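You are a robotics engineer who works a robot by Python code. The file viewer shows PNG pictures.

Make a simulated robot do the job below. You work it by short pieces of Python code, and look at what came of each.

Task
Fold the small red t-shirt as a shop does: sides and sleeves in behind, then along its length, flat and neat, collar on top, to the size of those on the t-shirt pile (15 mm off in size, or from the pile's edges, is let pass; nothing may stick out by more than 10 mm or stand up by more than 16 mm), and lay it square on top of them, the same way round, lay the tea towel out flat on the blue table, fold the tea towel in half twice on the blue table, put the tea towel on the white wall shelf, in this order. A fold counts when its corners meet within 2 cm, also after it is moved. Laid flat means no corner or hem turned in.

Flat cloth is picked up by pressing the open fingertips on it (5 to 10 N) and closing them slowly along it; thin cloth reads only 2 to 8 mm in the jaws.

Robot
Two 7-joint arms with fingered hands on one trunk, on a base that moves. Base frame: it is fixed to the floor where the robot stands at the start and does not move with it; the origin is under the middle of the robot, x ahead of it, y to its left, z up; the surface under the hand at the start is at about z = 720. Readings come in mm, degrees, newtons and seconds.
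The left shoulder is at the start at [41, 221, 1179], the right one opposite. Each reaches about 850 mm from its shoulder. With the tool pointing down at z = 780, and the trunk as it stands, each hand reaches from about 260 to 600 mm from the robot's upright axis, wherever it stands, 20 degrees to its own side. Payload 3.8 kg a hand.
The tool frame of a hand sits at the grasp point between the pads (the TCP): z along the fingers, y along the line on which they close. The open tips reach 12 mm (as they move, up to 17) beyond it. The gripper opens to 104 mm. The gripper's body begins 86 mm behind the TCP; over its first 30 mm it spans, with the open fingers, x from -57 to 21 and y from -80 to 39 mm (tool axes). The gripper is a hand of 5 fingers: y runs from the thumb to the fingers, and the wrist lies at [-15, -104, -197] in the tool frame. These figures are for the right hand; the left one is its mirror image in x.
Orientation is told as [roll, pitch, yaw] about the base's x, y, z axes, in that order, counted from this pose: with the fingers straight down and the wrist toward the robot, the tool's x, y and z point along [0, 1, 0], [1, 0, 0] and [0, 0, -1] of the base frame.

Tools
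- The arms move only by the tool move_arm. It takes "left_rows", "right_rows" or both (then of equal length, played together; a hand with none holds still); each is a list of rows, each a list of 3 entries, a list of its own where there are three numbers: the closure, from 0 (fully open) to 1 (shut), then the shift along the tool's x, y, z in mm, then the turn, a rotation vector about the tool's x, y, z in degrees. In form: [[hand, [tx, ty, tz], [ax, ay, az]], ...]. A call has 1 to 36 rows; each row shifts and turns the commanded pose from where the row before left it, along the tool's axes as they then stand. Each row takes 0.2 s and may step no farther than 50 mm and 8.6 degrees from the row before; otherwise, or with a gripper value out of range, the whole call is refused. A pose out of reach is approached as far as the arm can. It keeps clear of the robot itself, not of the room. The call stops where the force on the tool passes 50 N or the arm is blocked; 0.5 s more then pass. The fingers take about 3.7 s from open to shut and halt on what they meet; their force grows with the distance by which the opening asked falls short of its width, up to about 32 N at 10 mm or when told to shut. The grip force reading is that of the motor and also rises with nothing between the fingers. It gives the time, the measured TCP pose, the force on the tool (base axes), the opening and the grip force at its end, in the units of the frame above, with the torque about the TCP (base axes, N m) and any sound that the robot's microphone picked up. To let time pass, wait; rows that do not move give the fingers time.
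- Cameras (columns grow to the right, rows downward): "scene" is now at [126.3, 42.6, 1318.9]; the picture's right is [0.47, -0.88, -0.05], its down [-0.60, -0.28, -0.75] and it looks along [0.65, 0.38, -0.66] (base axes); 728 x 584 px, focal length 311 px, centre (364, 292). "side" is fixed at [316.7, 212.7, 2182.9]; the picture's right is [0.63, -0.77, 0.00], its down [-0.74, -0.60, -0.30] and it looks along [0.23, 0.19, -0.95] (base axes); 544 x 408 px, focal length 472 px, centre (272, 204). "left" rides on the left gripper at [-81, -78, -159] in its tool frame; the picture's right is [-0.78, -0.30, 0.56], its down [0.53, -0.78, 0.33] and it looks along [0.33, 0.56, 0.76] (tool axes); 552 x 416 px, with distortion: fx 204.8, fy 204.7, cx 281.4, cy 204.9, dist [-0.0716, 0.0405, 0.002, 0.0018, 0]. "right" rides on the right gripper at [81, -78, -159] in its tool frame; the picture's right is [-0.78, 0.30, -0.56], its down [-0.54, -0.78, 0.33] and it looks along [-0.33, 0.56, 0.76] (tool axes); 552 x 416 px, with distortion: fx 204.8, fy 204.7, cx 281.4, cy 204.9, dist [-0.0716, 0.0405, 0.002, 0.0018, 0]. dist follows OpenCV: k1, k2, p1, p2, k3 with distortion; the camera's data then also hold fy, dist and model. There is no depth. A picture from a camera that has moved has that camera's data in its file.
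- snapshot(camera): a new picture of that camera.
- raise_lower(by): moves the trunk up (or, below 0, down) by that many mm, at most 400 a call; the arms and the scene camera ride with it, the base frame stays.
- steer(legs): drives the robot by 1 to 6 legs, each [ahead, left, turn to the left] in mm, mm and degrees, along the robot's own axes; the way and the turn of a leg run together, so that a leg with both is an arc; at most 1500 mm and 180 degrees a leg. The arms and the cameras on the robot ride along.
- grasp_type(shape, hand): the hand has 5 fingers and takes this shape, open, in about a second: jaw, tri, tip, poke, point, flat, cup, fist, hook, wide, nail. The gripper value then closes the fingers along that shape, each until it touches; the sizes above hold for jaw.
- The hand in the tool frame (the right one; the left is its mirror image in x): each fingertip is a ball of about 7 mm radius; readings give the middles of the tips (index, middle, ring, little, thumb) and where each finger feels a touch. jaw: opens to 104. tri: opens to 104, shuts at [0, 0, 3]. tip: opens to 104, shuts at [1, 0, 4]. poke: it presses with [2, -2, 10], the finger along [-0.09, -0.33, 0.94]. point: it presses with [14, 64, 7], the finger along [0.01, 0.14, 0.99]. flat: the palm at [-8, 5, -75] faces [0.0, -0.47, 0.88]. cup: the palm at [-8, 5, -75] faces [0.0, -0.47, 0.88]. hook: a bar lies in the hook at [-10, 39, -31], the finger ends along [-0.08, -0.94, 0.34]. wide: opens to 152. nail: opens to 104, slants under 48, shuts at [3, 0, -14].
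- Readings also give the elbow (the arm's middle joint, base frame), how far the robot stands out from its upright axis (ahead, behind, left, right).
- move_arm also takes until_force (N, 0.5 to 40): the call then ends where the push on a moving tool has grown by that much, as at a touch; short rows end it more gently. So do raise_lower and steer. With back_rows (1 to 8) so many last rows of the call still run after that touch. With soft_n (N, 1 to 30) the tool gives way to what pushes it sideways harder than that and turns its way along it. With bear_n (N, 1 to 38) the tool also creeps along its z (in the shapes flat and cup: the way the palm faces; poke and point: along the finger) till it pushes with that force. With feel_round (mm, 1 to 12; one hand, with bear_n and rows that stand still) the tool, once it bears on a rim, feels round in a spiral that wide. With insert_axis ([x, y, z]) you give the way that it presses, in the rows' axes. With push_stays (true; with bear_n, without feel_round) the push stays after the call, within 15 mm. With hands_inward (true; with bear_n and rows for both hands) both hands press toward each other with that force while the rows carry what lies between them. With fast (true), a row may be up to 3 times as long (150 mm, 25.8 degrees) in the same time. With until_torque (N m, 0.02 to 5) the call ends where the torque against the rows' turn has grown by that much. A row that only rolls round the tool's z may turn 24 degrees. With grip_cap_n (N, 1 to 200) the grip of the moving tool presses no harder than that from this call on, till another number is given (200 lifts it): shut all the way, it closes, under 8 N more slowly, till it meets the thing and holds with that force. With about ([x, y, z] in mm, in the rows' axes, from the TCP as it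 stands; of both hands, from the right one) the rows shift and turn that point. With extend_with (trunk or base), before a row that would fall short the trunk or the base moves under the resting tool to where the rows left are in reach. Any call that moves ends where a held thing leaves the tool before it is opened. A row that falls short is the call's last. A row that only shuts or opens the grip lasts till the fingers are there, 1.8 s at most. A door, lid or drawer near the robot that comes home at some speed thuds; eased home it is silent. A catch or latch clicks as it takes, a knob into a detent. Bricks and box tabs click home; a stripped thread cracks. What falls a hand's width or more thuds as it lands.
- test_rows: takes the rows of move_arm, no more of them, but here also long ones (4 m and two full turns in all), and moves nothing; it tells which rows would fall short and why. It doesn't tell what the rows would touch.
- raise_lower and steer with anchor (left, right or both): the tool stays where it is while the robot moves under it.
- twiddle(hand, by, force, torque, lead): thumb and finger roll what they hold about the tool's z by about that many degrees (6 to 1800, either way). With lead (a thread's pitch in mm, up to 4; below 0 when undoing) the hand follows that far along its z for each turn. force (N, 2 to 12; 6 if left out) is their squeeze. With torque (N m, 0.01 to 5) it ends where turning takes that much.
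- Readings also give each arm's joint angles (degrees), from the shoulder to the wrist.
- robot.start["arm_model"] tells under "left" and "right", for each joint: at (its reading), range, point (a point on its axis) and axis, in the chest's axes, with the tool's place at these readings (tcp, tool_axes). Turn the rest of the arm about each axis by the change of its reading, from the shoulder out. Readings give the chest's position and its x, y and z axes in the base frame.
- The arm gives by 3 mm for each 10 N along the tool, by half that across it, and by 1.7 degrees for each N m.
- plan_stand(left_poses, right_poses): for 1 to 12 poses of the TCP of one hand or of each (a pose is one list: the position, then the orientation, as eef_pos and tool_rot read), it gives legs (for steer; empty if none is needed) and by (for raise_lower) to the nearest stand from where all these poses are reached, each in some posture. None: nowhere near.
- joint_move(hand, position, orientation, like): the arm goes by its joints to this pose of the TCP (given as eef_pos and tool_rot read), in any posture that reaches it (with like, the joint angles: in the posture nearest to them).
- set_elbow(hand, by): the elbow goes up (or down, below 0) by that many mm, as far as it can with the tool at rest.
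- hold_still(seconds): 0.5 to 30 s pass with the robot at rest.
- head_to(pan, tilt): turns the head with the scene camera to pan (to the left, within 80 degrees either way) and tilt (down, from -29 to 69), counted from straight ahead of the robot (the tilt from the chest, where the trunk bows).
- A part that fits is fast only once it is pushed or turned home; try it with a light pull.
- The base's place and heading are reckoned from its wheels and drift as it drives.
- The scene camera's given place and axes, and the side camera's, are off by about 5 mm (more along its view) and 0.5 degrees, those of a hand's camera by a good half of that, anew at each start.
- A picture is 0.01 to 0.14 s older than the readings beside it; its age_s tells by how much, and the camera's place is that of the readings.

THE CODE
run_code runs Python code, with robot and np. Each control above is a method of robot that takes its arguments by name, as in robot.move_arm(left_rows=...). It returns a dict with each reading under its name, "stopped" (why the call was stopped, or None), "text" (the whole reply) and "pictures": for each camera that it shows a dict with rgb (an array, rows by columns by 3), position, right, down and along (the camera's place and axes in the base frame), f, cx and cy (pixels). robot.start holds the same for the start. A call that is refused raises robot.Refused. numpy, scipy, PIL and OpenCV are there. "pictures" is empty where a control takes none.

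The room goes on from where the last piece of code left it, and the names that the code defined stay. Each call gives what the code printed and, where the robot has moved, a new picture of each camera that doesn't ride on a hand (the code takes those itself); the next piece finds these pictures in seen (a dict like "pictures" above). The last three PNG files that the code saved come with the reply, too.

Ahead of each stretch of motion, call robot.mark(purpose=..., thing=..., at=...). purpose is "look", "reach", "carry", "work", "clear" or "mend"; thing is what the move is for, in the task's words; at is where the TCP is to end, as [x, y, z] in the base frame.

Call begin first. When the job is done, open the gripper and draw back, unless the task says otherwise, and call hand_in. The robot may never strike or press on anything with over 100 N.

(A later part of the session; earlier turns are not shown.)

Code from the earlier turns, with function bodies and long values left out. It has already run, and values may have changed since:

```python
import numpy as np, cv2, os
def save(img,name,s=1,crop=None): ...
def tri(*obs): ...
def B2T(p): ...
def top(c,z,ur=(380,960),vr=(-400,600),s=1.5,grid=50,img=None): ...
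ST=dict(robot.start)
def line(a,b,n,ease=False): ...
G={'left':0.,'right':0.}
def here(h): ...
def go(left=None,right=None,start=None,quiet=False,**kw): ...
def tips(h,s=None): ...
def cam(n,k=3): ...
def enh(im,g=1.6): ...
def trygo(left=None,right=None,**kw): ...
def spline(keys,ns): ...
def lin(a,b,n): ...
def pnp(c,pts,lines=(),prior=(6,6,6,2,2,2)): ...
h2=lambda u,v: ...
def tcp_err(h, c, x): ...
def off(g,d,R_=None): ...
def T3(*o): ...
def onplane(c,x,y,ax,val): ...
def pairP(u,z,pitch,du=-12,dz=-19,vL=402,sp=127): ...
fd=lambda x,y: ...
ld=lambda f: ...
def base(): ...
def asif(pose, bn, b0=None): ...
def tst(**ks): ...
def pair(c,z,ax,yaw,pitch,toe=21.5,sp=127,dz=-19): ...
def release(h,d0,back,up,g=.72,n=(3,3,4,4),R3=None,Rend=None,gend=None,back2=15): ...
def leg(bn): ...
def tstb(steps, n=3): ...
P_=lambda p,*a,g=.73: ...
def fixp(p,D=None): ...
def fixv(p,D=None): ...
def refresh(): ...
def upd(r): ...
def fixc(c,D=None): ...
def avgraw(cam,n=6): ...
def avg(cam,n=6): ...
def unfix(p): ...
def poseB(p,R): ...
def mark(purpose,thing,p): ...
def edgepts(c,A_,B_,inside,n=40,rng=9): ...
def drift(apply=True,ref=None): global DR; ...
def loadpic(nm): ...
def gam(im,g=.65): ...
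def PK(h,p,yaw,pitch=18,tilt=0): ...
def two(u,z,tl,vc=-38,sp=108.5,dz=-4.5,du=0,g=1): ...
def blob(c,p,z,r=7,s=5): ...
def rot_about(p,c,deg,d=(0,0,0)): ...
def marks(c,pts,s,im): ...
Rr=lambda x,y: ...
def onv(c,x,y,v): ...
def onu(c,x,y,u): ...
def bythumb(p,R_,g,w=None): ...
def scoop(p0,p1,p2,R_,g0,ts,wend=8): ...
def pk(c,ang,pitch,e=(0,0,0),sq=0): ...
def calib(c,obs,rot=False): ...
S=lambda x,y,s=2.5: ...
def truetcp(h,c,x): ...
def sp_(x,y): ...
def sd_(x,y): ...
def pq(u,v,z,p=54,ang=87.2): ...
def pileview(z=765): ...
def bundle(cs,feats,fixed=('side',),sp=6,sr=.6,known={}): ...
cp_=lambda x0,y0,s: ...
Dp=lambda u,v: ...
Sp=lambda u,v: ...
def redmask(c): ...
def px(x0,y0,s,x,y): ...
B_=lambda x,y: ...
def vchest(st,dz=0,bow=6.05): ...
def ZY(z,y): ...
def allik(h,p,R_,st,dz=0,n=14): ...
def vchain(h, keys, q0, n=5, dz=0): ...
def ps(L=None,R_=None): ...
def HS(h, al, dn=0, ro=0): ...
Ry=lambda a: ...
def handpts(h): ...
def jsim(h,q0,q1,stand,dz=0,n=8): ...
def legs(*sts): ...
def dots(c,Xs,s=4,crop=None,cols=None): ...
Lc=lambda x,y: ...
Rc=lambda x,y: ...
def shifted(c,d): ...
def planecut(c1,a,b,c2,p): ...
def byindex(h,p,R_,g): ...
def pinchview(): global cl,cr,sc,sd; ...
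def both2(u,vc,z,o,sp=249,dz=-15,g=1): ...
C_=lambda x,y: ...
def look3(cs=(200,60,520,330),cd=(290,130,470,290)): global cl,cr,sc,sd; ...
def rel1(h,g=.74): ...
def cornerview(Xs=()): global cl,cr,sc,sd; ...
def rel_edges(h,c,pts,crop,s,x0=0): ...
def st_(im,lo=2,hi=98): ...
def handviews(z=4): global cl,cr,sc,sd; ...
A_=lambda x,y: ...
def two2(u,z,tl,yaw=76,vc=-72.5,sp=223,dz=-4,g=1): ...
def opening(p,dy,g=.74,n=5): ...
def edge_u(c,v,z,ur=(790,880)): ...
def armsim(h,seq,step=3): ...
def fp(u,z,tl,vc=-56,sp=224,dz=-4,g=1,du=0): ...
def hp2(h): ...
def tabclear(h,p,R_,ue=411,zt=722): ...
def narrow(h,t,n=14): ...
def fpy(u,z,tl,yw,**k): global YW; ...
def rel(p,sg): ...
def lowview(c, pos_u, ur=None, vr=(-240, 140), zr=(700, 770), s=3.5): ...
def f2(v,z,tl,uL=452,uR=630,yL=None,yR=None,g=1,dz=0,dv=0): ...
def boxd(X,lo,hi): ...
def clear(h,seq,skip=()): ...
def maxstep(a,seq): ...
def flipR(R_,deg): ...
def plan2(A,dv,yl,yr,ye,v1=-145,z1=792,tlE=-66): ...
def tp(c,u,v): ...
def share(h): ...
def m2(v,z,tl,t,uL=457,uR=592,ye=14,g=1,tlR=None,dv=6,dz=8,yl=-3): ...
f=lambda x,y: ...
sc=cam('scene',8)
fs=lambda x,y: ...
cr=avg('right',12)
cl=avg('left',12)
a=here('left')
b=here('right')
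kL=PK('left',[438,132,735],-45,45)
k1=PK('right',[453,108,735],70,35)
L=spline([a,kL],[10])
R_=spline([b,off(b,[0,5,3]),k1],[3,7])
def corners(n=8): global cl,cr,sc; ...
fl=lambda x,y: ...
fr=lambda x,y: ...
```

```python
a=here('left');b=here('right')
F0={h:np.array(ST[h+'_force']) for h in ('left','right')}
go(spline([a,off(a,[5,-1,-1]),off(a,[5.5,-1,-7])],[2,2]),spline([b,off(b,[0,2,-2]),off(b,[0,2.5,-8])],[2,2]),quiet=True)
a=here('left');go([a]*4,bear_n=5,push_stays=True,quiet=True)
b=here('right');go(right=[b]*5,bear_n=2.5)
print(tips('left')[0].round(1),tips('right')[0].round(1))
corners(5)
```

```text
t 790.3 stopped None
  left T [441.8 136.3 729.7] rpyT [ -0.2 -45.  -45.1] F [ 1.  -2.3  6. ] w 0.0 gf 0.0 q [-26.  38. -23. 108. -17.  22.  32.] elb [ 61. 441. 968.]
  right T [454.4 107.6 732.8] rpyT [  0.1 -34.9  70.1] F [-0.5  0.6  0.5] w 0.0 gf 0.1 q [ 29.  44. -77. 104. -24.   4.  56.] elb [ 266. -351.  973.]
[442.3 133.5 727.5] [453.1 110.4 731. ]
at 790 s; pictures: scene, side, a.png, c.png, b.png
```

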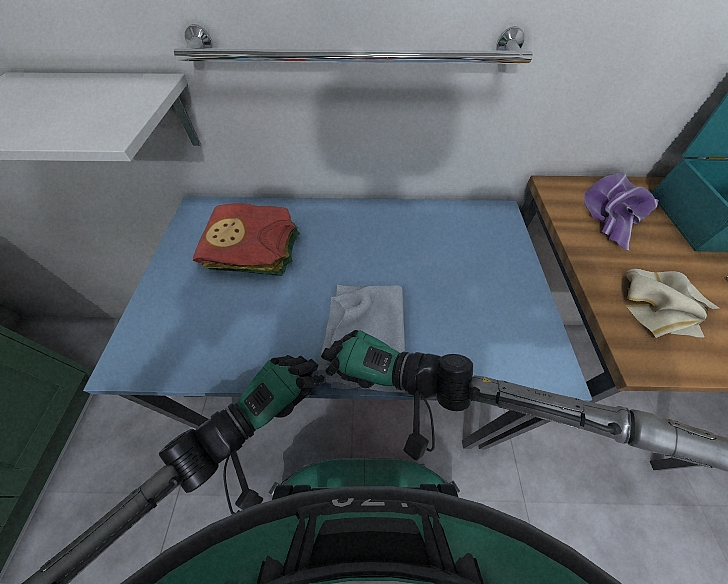

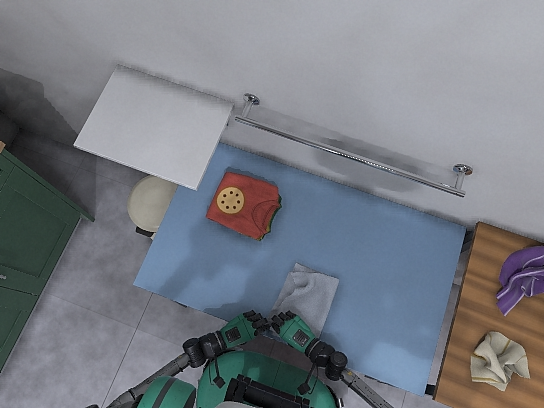

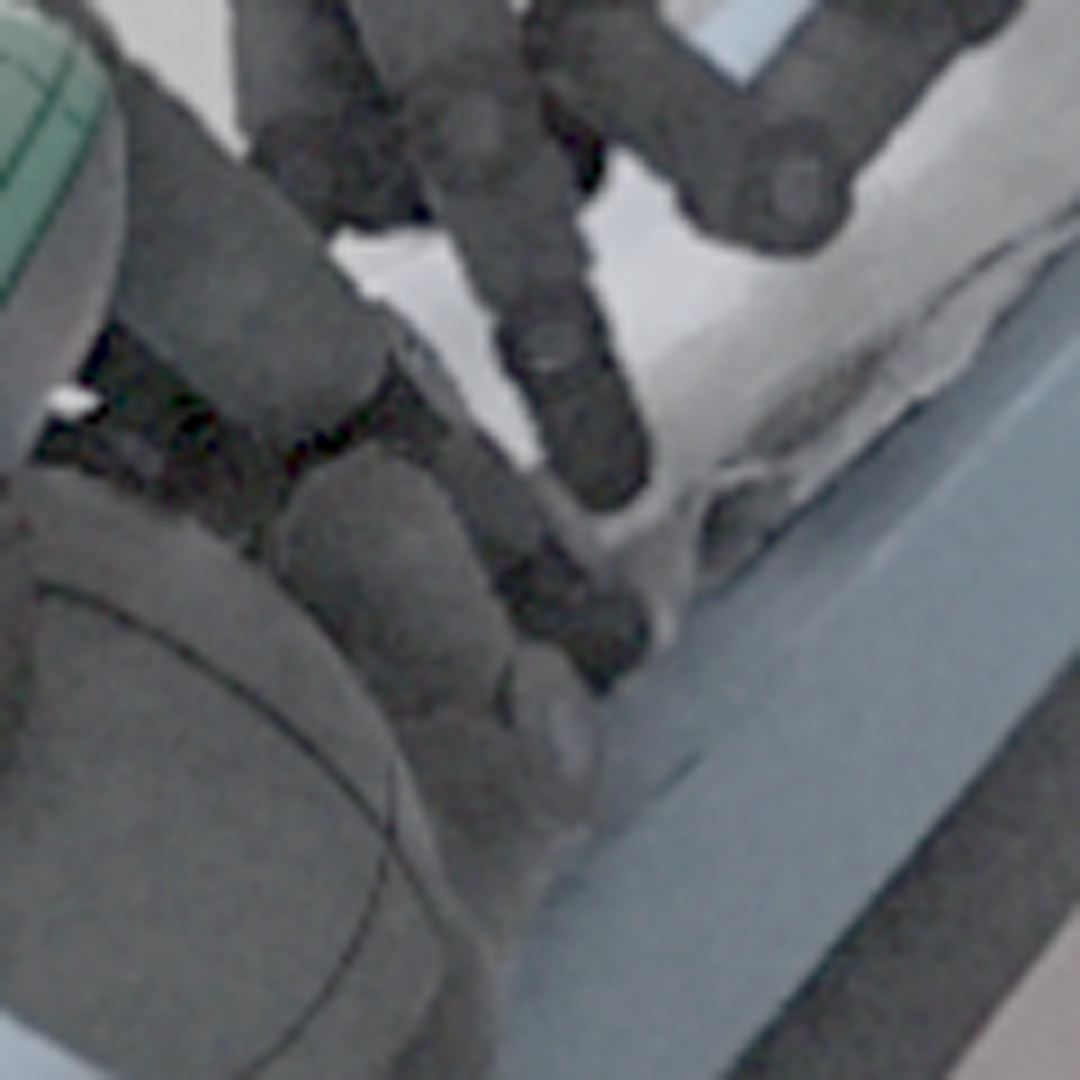

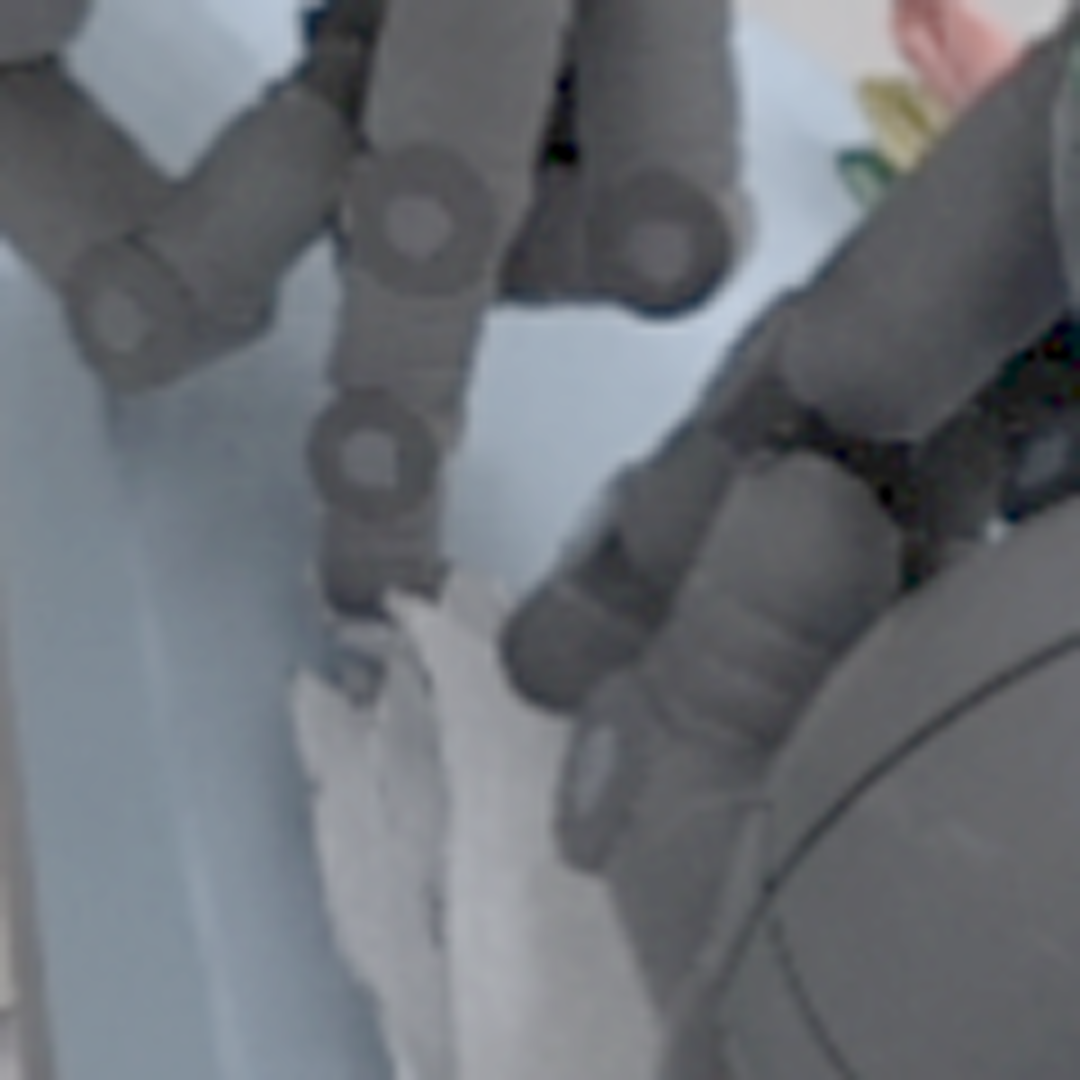

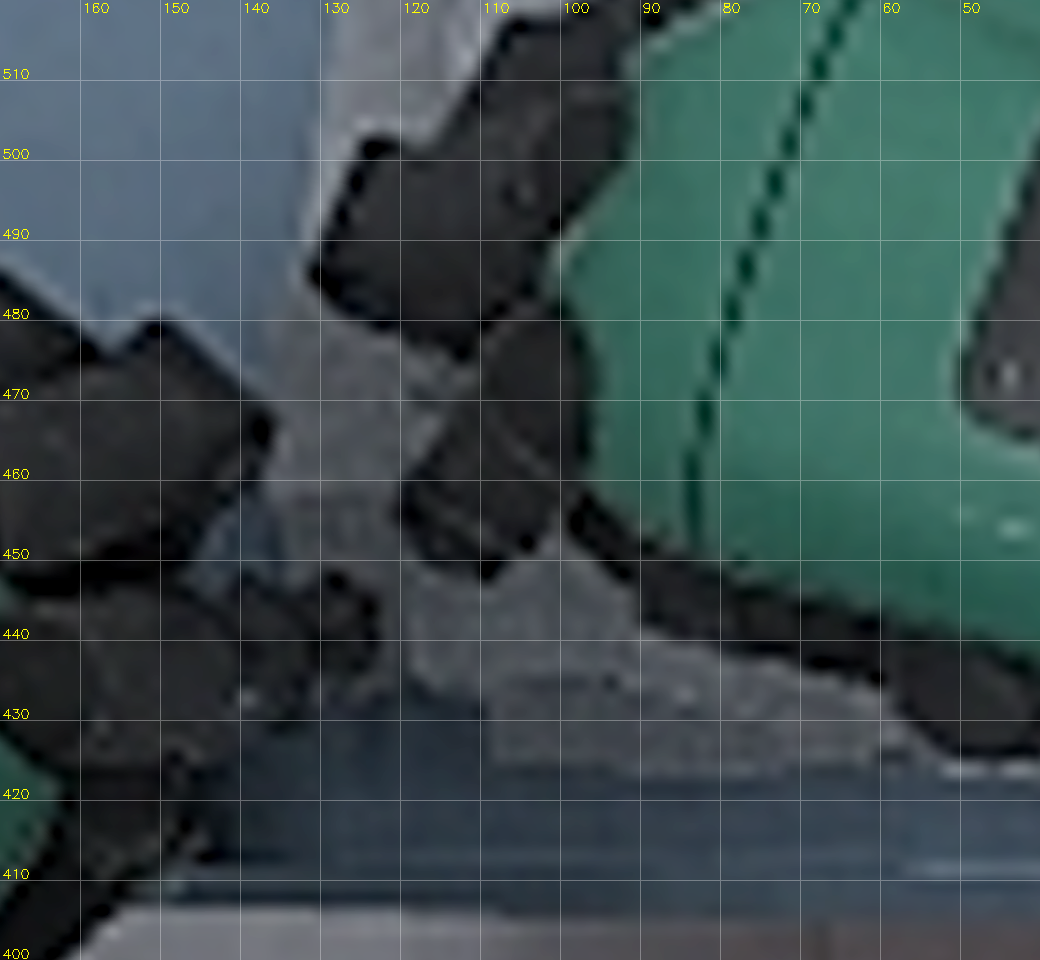

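```python
b=here('right');go(right=lin(b,off(b,[0,0,-3.5]),2),quiet=True)
b=here('right');print(B2T(ST['right_force']).round(1))
go(right=[b,b]+line(b,off(b,[2,12,0]),6),bear_n=2.5)
print(tips('left')[0].round(1),tips('right')[0].round(1))
corners(5)
```

```text
[0.  0.4 0.9]
t 793.0 stopped None
  left T [441.2 136.7 729.1] rpyT [ -0.2 -44.9 -45. ] F [-0.8 -0.4  4.6] w 0.0 gf 0.0 q [-26.  38. -23. 108. -17.  22.  32.] elb [ 60. 441. 968.]
  right T [456.6 120.5 725.5] rpyT [  0.  -34.9  70.1] F [ 0.3 -0.4  0.5] w 0.0 gf 0.2 q [ 29.  41. -77. 102. -24.   4.  56.] elb [ 271. -340.  965.]
[442.6 132.5 727.7] [455.  122.5 723.3]
at 793 s; pictures: scene, side, a.png, c.png, b.png
```

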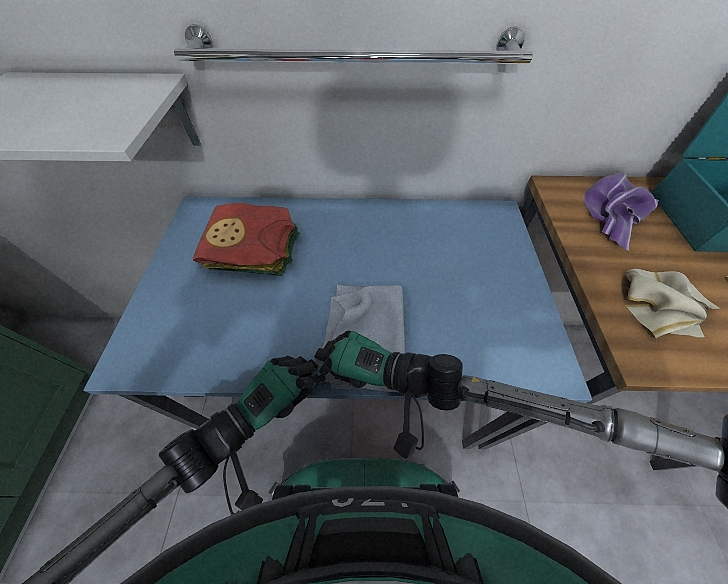

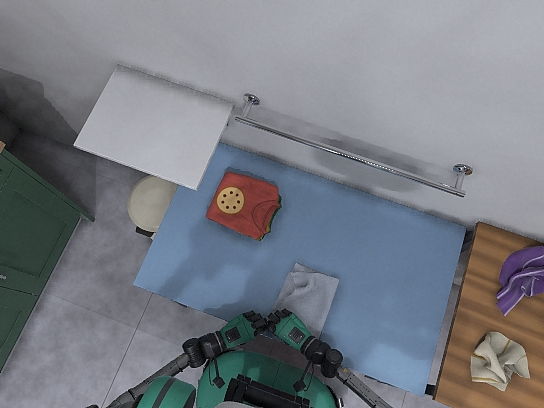

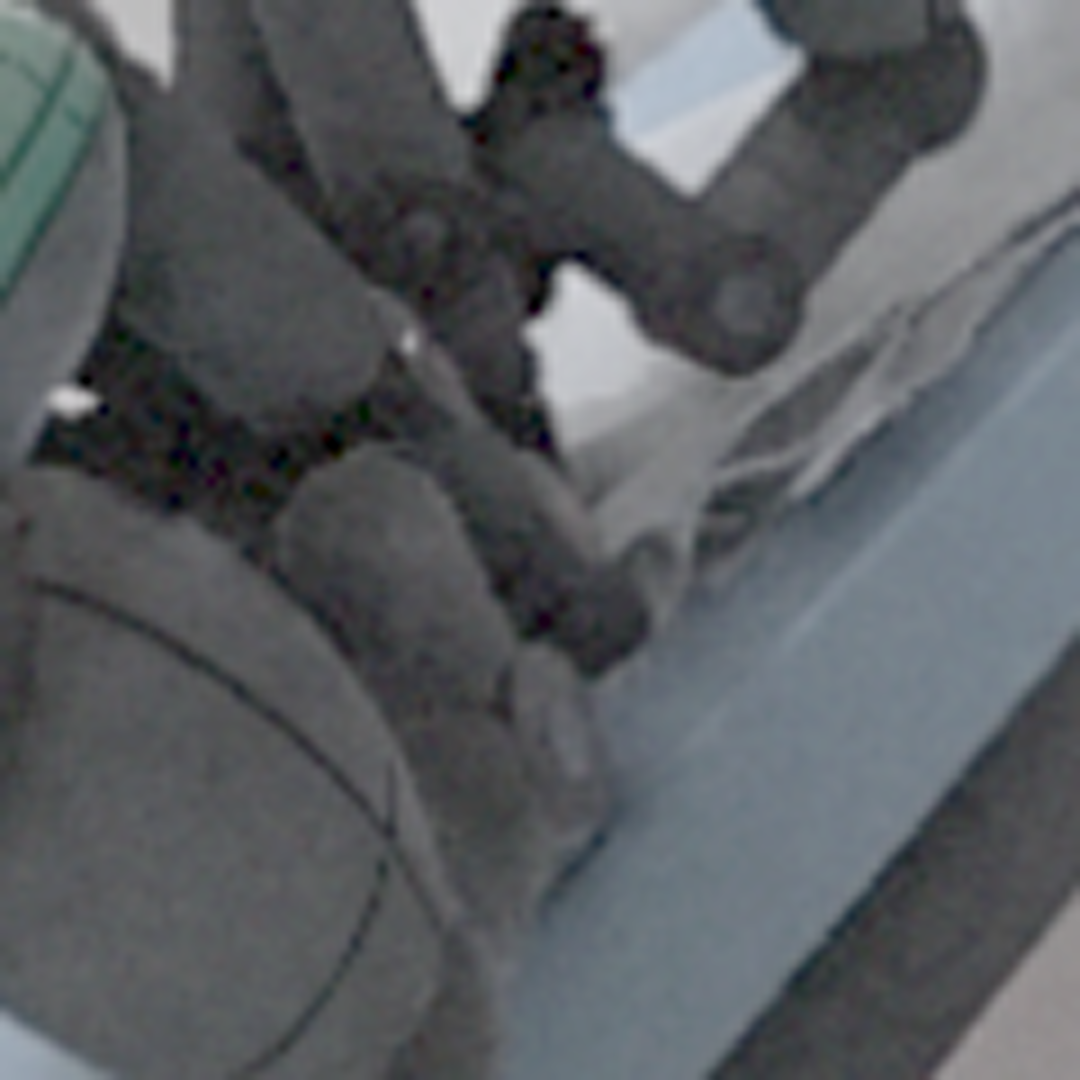

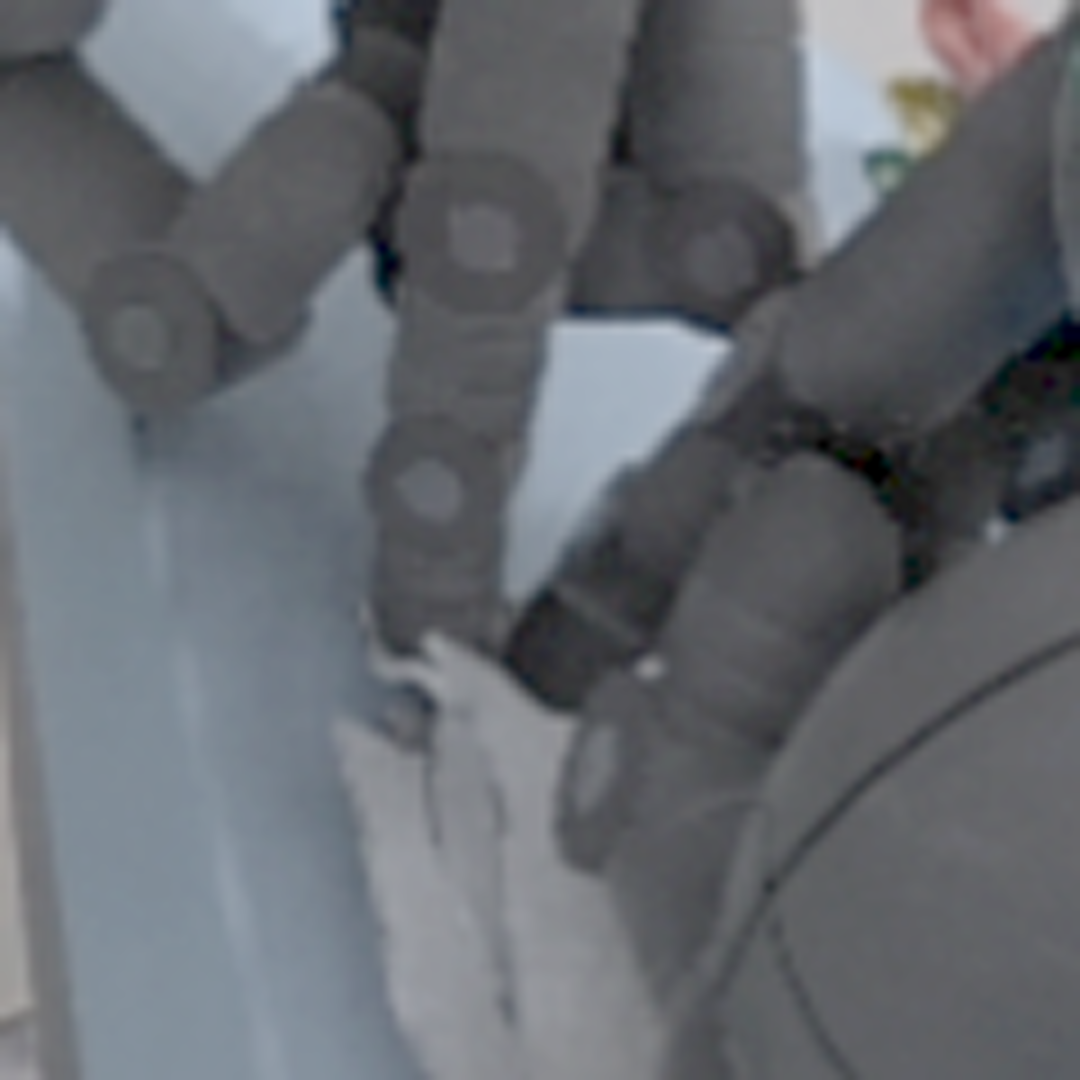

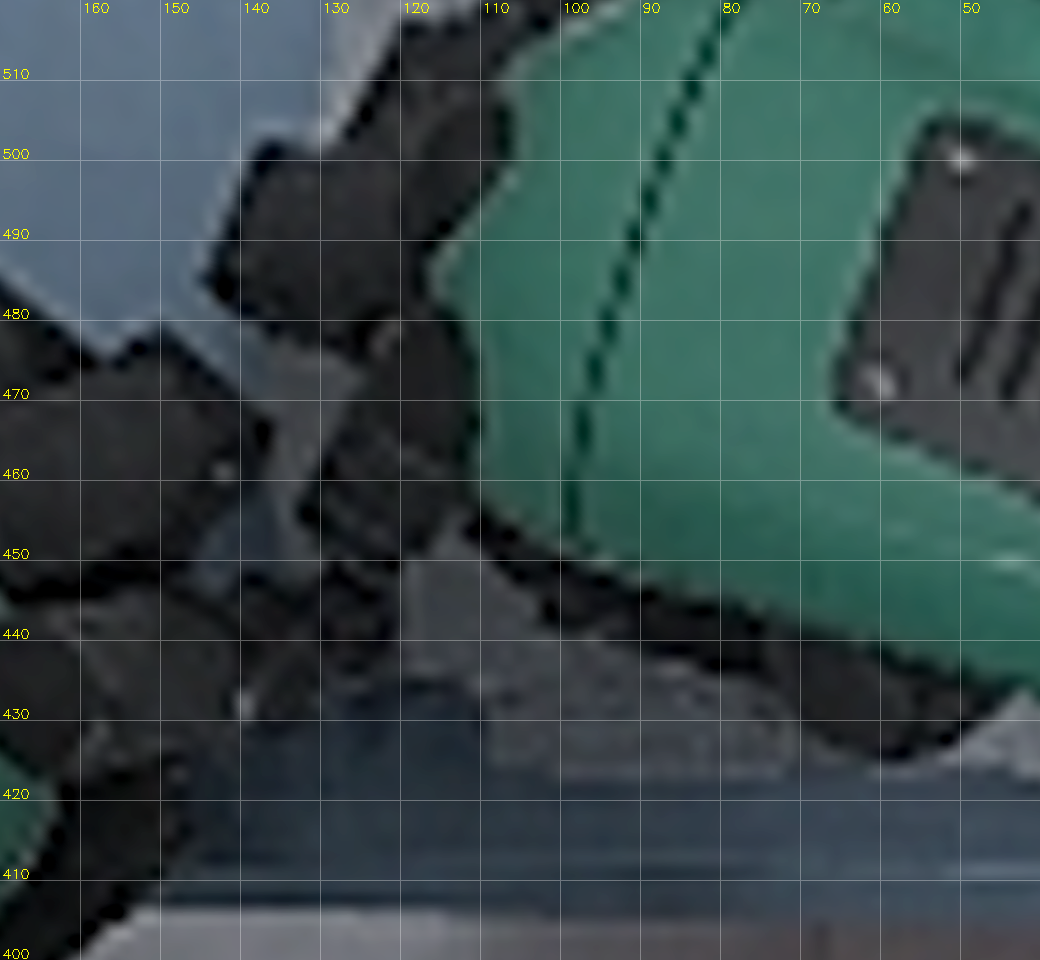

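```python
b=here('right')
k=off(b,[-1,-12,-1])
go(right=spline([b,off(b,[0,-2,9]),off(b,[-1,-11,9]),k],[2,2,3]),quiet=True)
b=here('right');go(right=[b]*4,bear_n=3.5)
print(tips('left')[0].round(1),tips('right')[0].round(1))
corners(5)
```

```text
t 795.8 stopped None
  left T [441.7 136.7 728.7] rpyT [ -0.2 -45.  -45.1] F [-0.3 -1.1  5.2] w 0.0 gf 0.1 q [-26.  38. -23. 108. -17.  22.  32.] elb [ 61. 441. 968.]
  right T [455.3 108.7 724.9] rpyT [  0.1 -34.9  70.1] F [-1.4  0.1  3.6] w 0.0 gf 0.0 q [ 28.  42. -76. 103. -23.   5.  55.] elb [ 265. -347.  968.]
[444.7 131.9 727.9] [453.4 112.4 722.7]
at 796 s; pictures: scene, side, a.png, c.png, b.png
```

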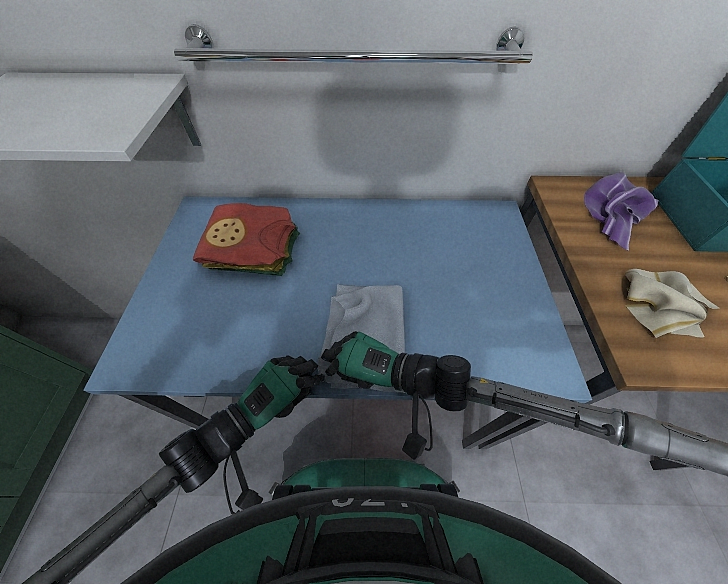

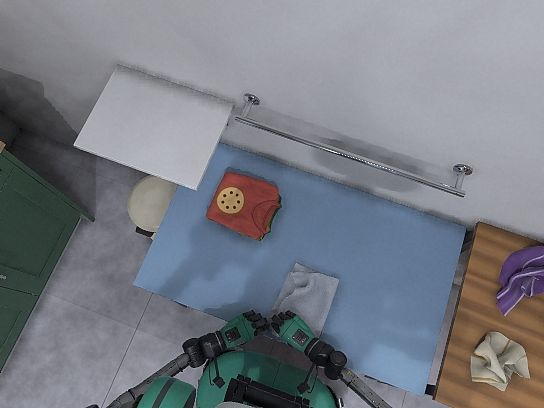

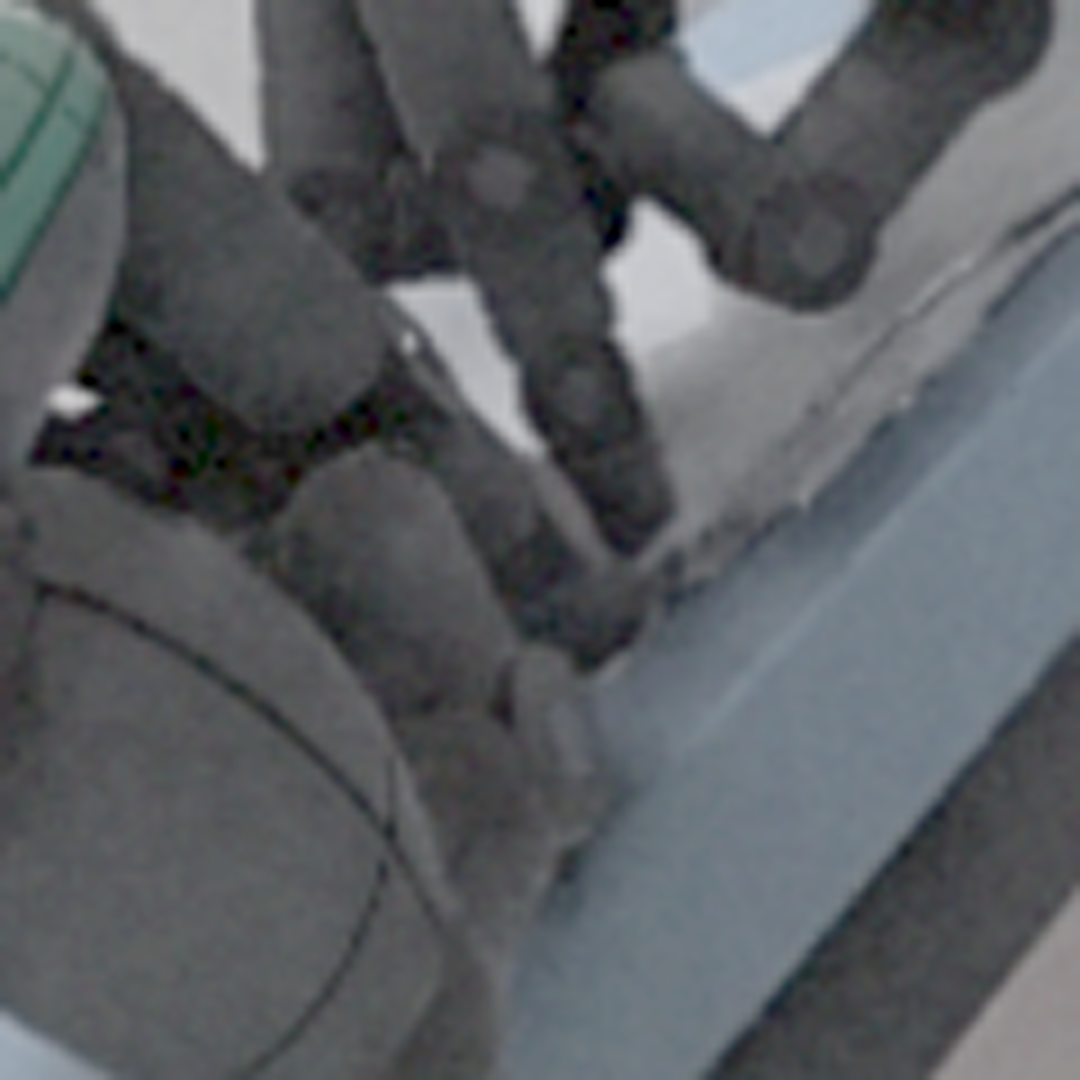

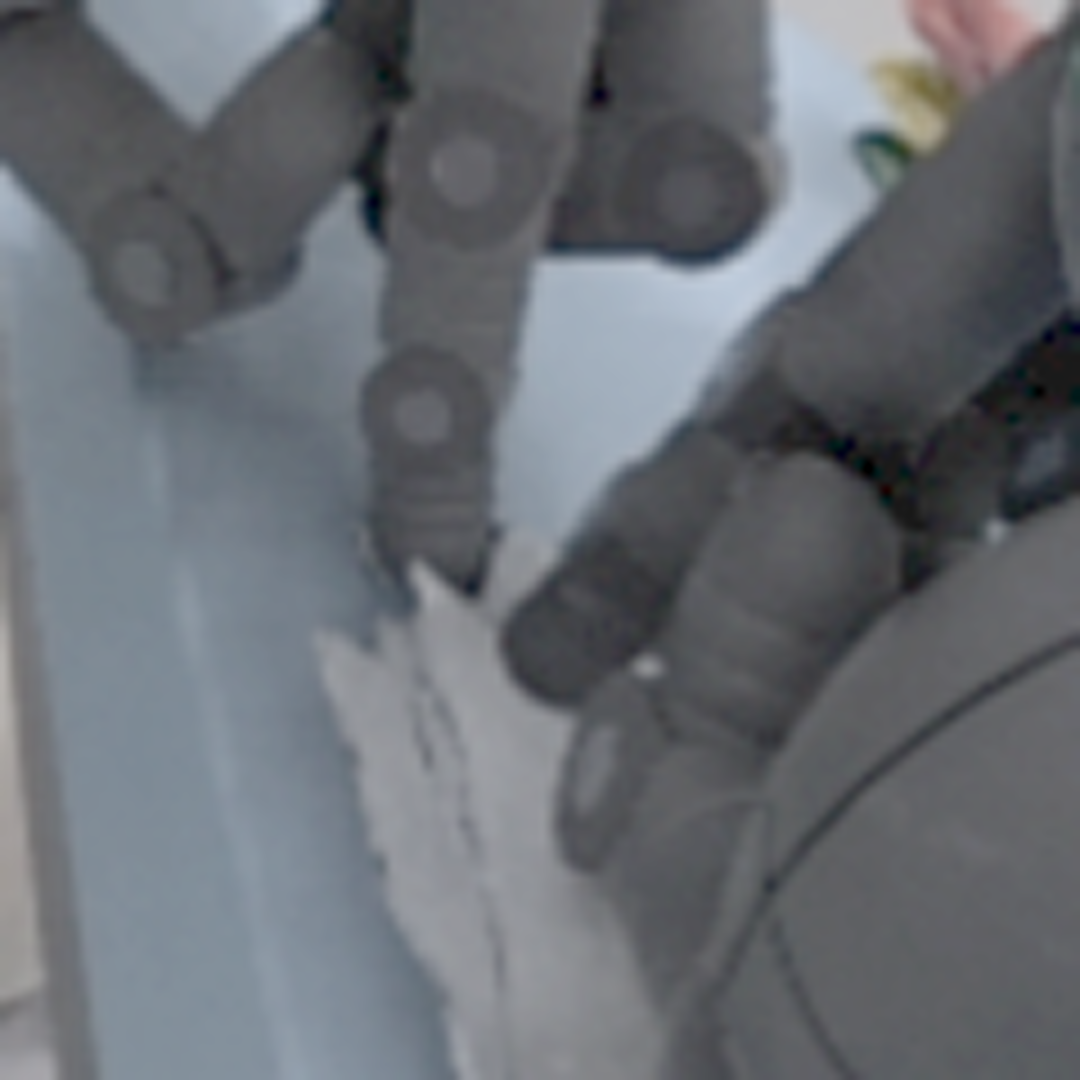

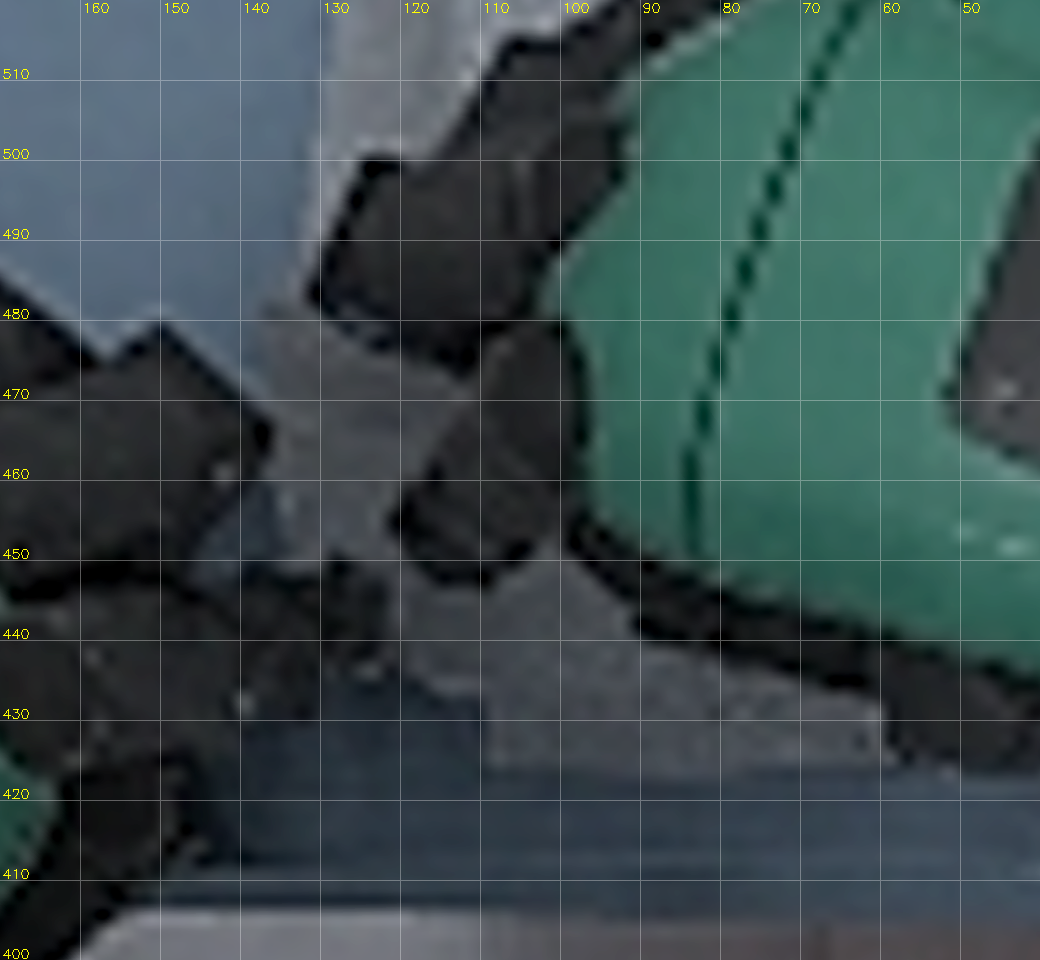

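```python
b=here('right')
go(right=line(b,off(b,[4,11,0]),6),bear_n=3)
print(tips('left')[0].round(1),tips('right')[0].round(1))
corners(5)
```

```text
t 797.6 stopped None
  left T [441.8 136.7 728.6] rpyT [ -0.2 -44.9 -45.1] F [-0.3 -1.1  5.3] w 0.0 gf 0.0 q [-26.  38. -23. 108. -17.  22.  32.] elb [ 61. 441. 968.]
  right T [459.2 119.7 725.2] rpyT [  0.1 -34.9  70.1] F [-0.5  0.5  0.7] w 0.0 gf 0.0 q [ 29.  41. -78. 102. -23.   4.  55.] elb [ 272. -339.  965.]
[444.8 131.8 727.8] [457.9 121.9 722.7]
at 798 s; pictures: scene, side, a.png, c.png, b.png
```

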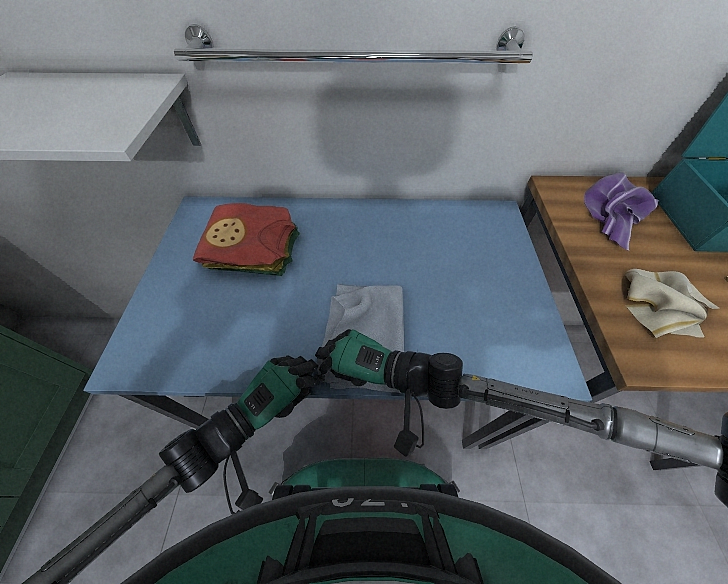

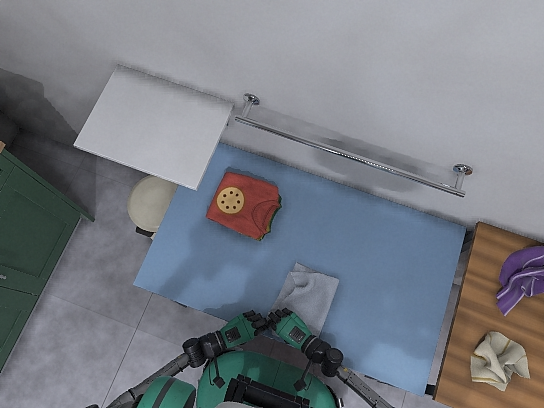

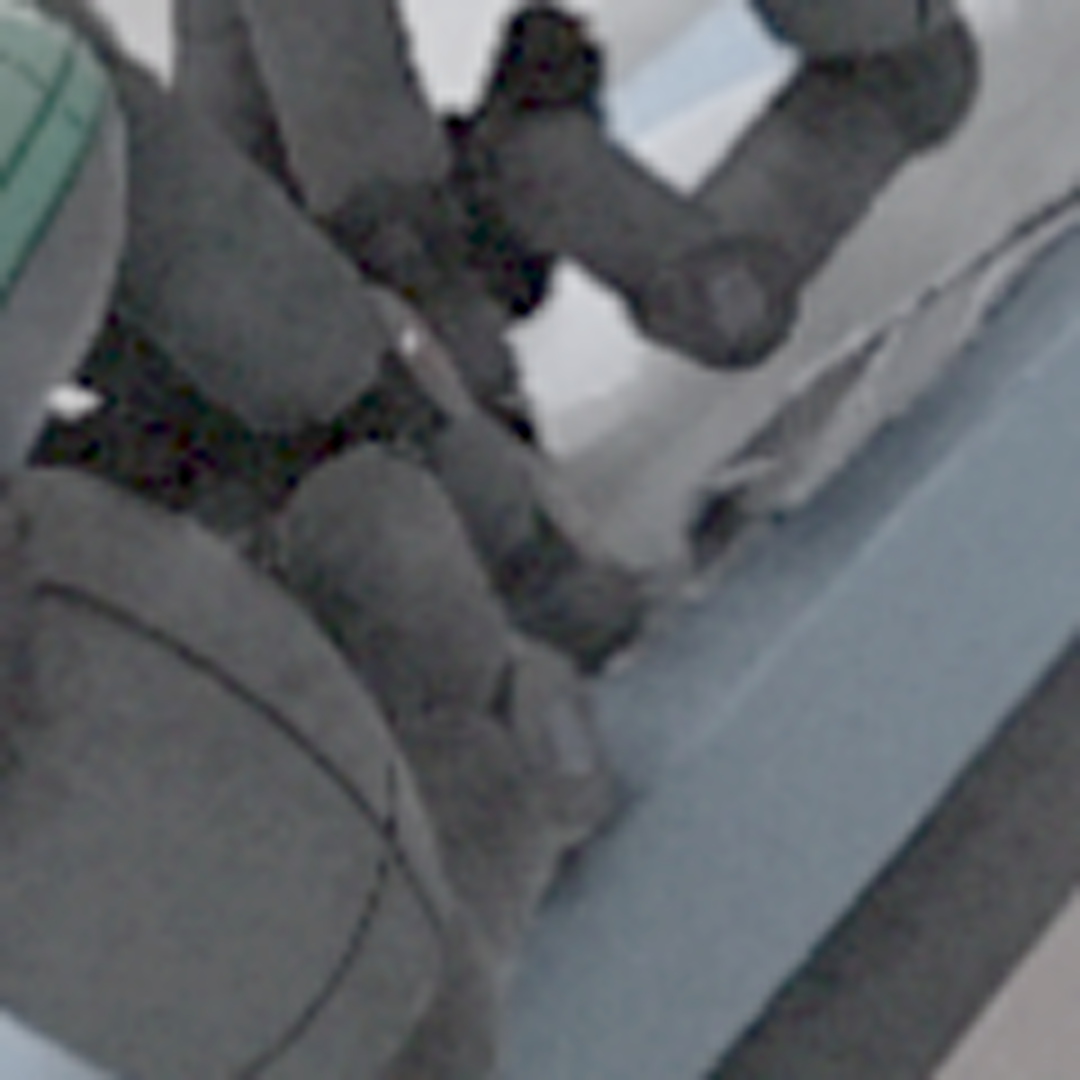

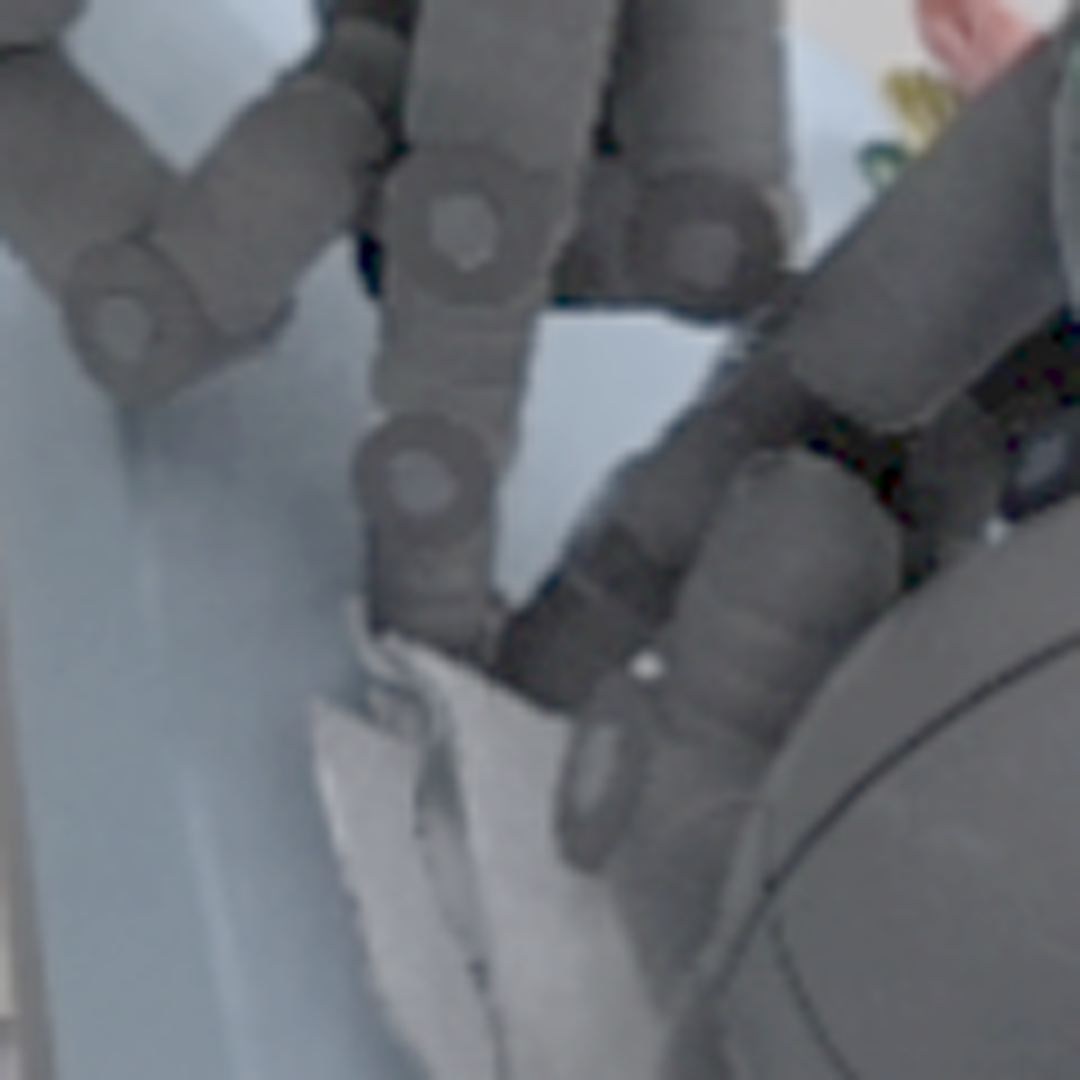

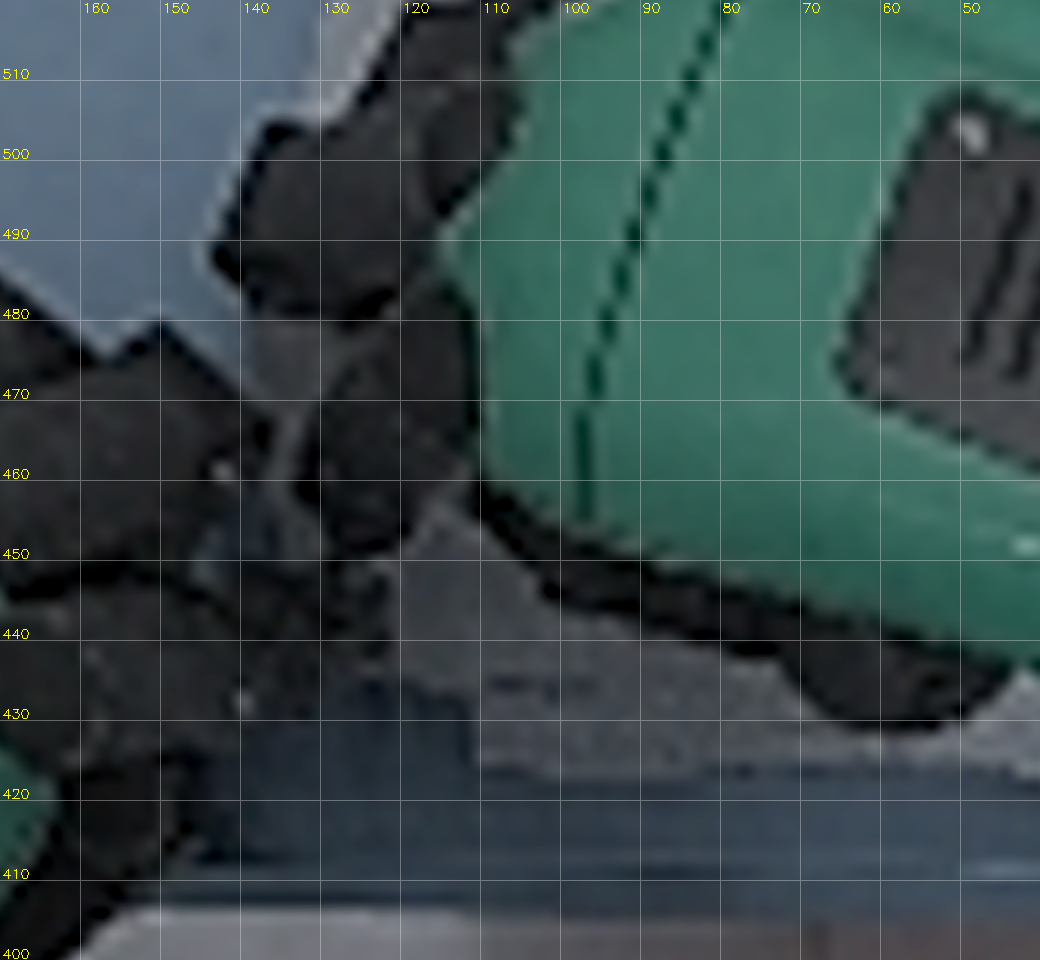

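```python
b=here('right')
go(right=spline([b,off(b,[0,-2,11]),off(b,[-3,-30,19])],[2,4]),quiet=True)
a=here('left')
go(line(a,off(a,[-3,-14,.5]),6),bear_n=3.5)
print(tips('left')[0].round(1),tips('right')[0].round(1))
corners(6)
```

```text
t 801.1 stopped None
  left T [438.5 122.6 729. ] rpyT [ -0.2 -44.9 -45. ] F [ 0.6 -0.4  4.2] w 0.0 gf 0.0 q [-26.  37. -24. 109. -18.  21.  31.] elb [ 59. 434. 964.]
  right T [456.3  89.7 744.1] rpyT [  0.  -34.9  70.1] F [-0.1  0.4  0.6] w 0.0 gf 0.0 q [ 30.  48. -77. 107. -22.   5.  56.] elb [ 264. -366.  985.]
[441.5 117.7 728.2] [454.   92.8 742.1]
at 801 s; pictures: scene, side, a.png, c.png, b.png
```

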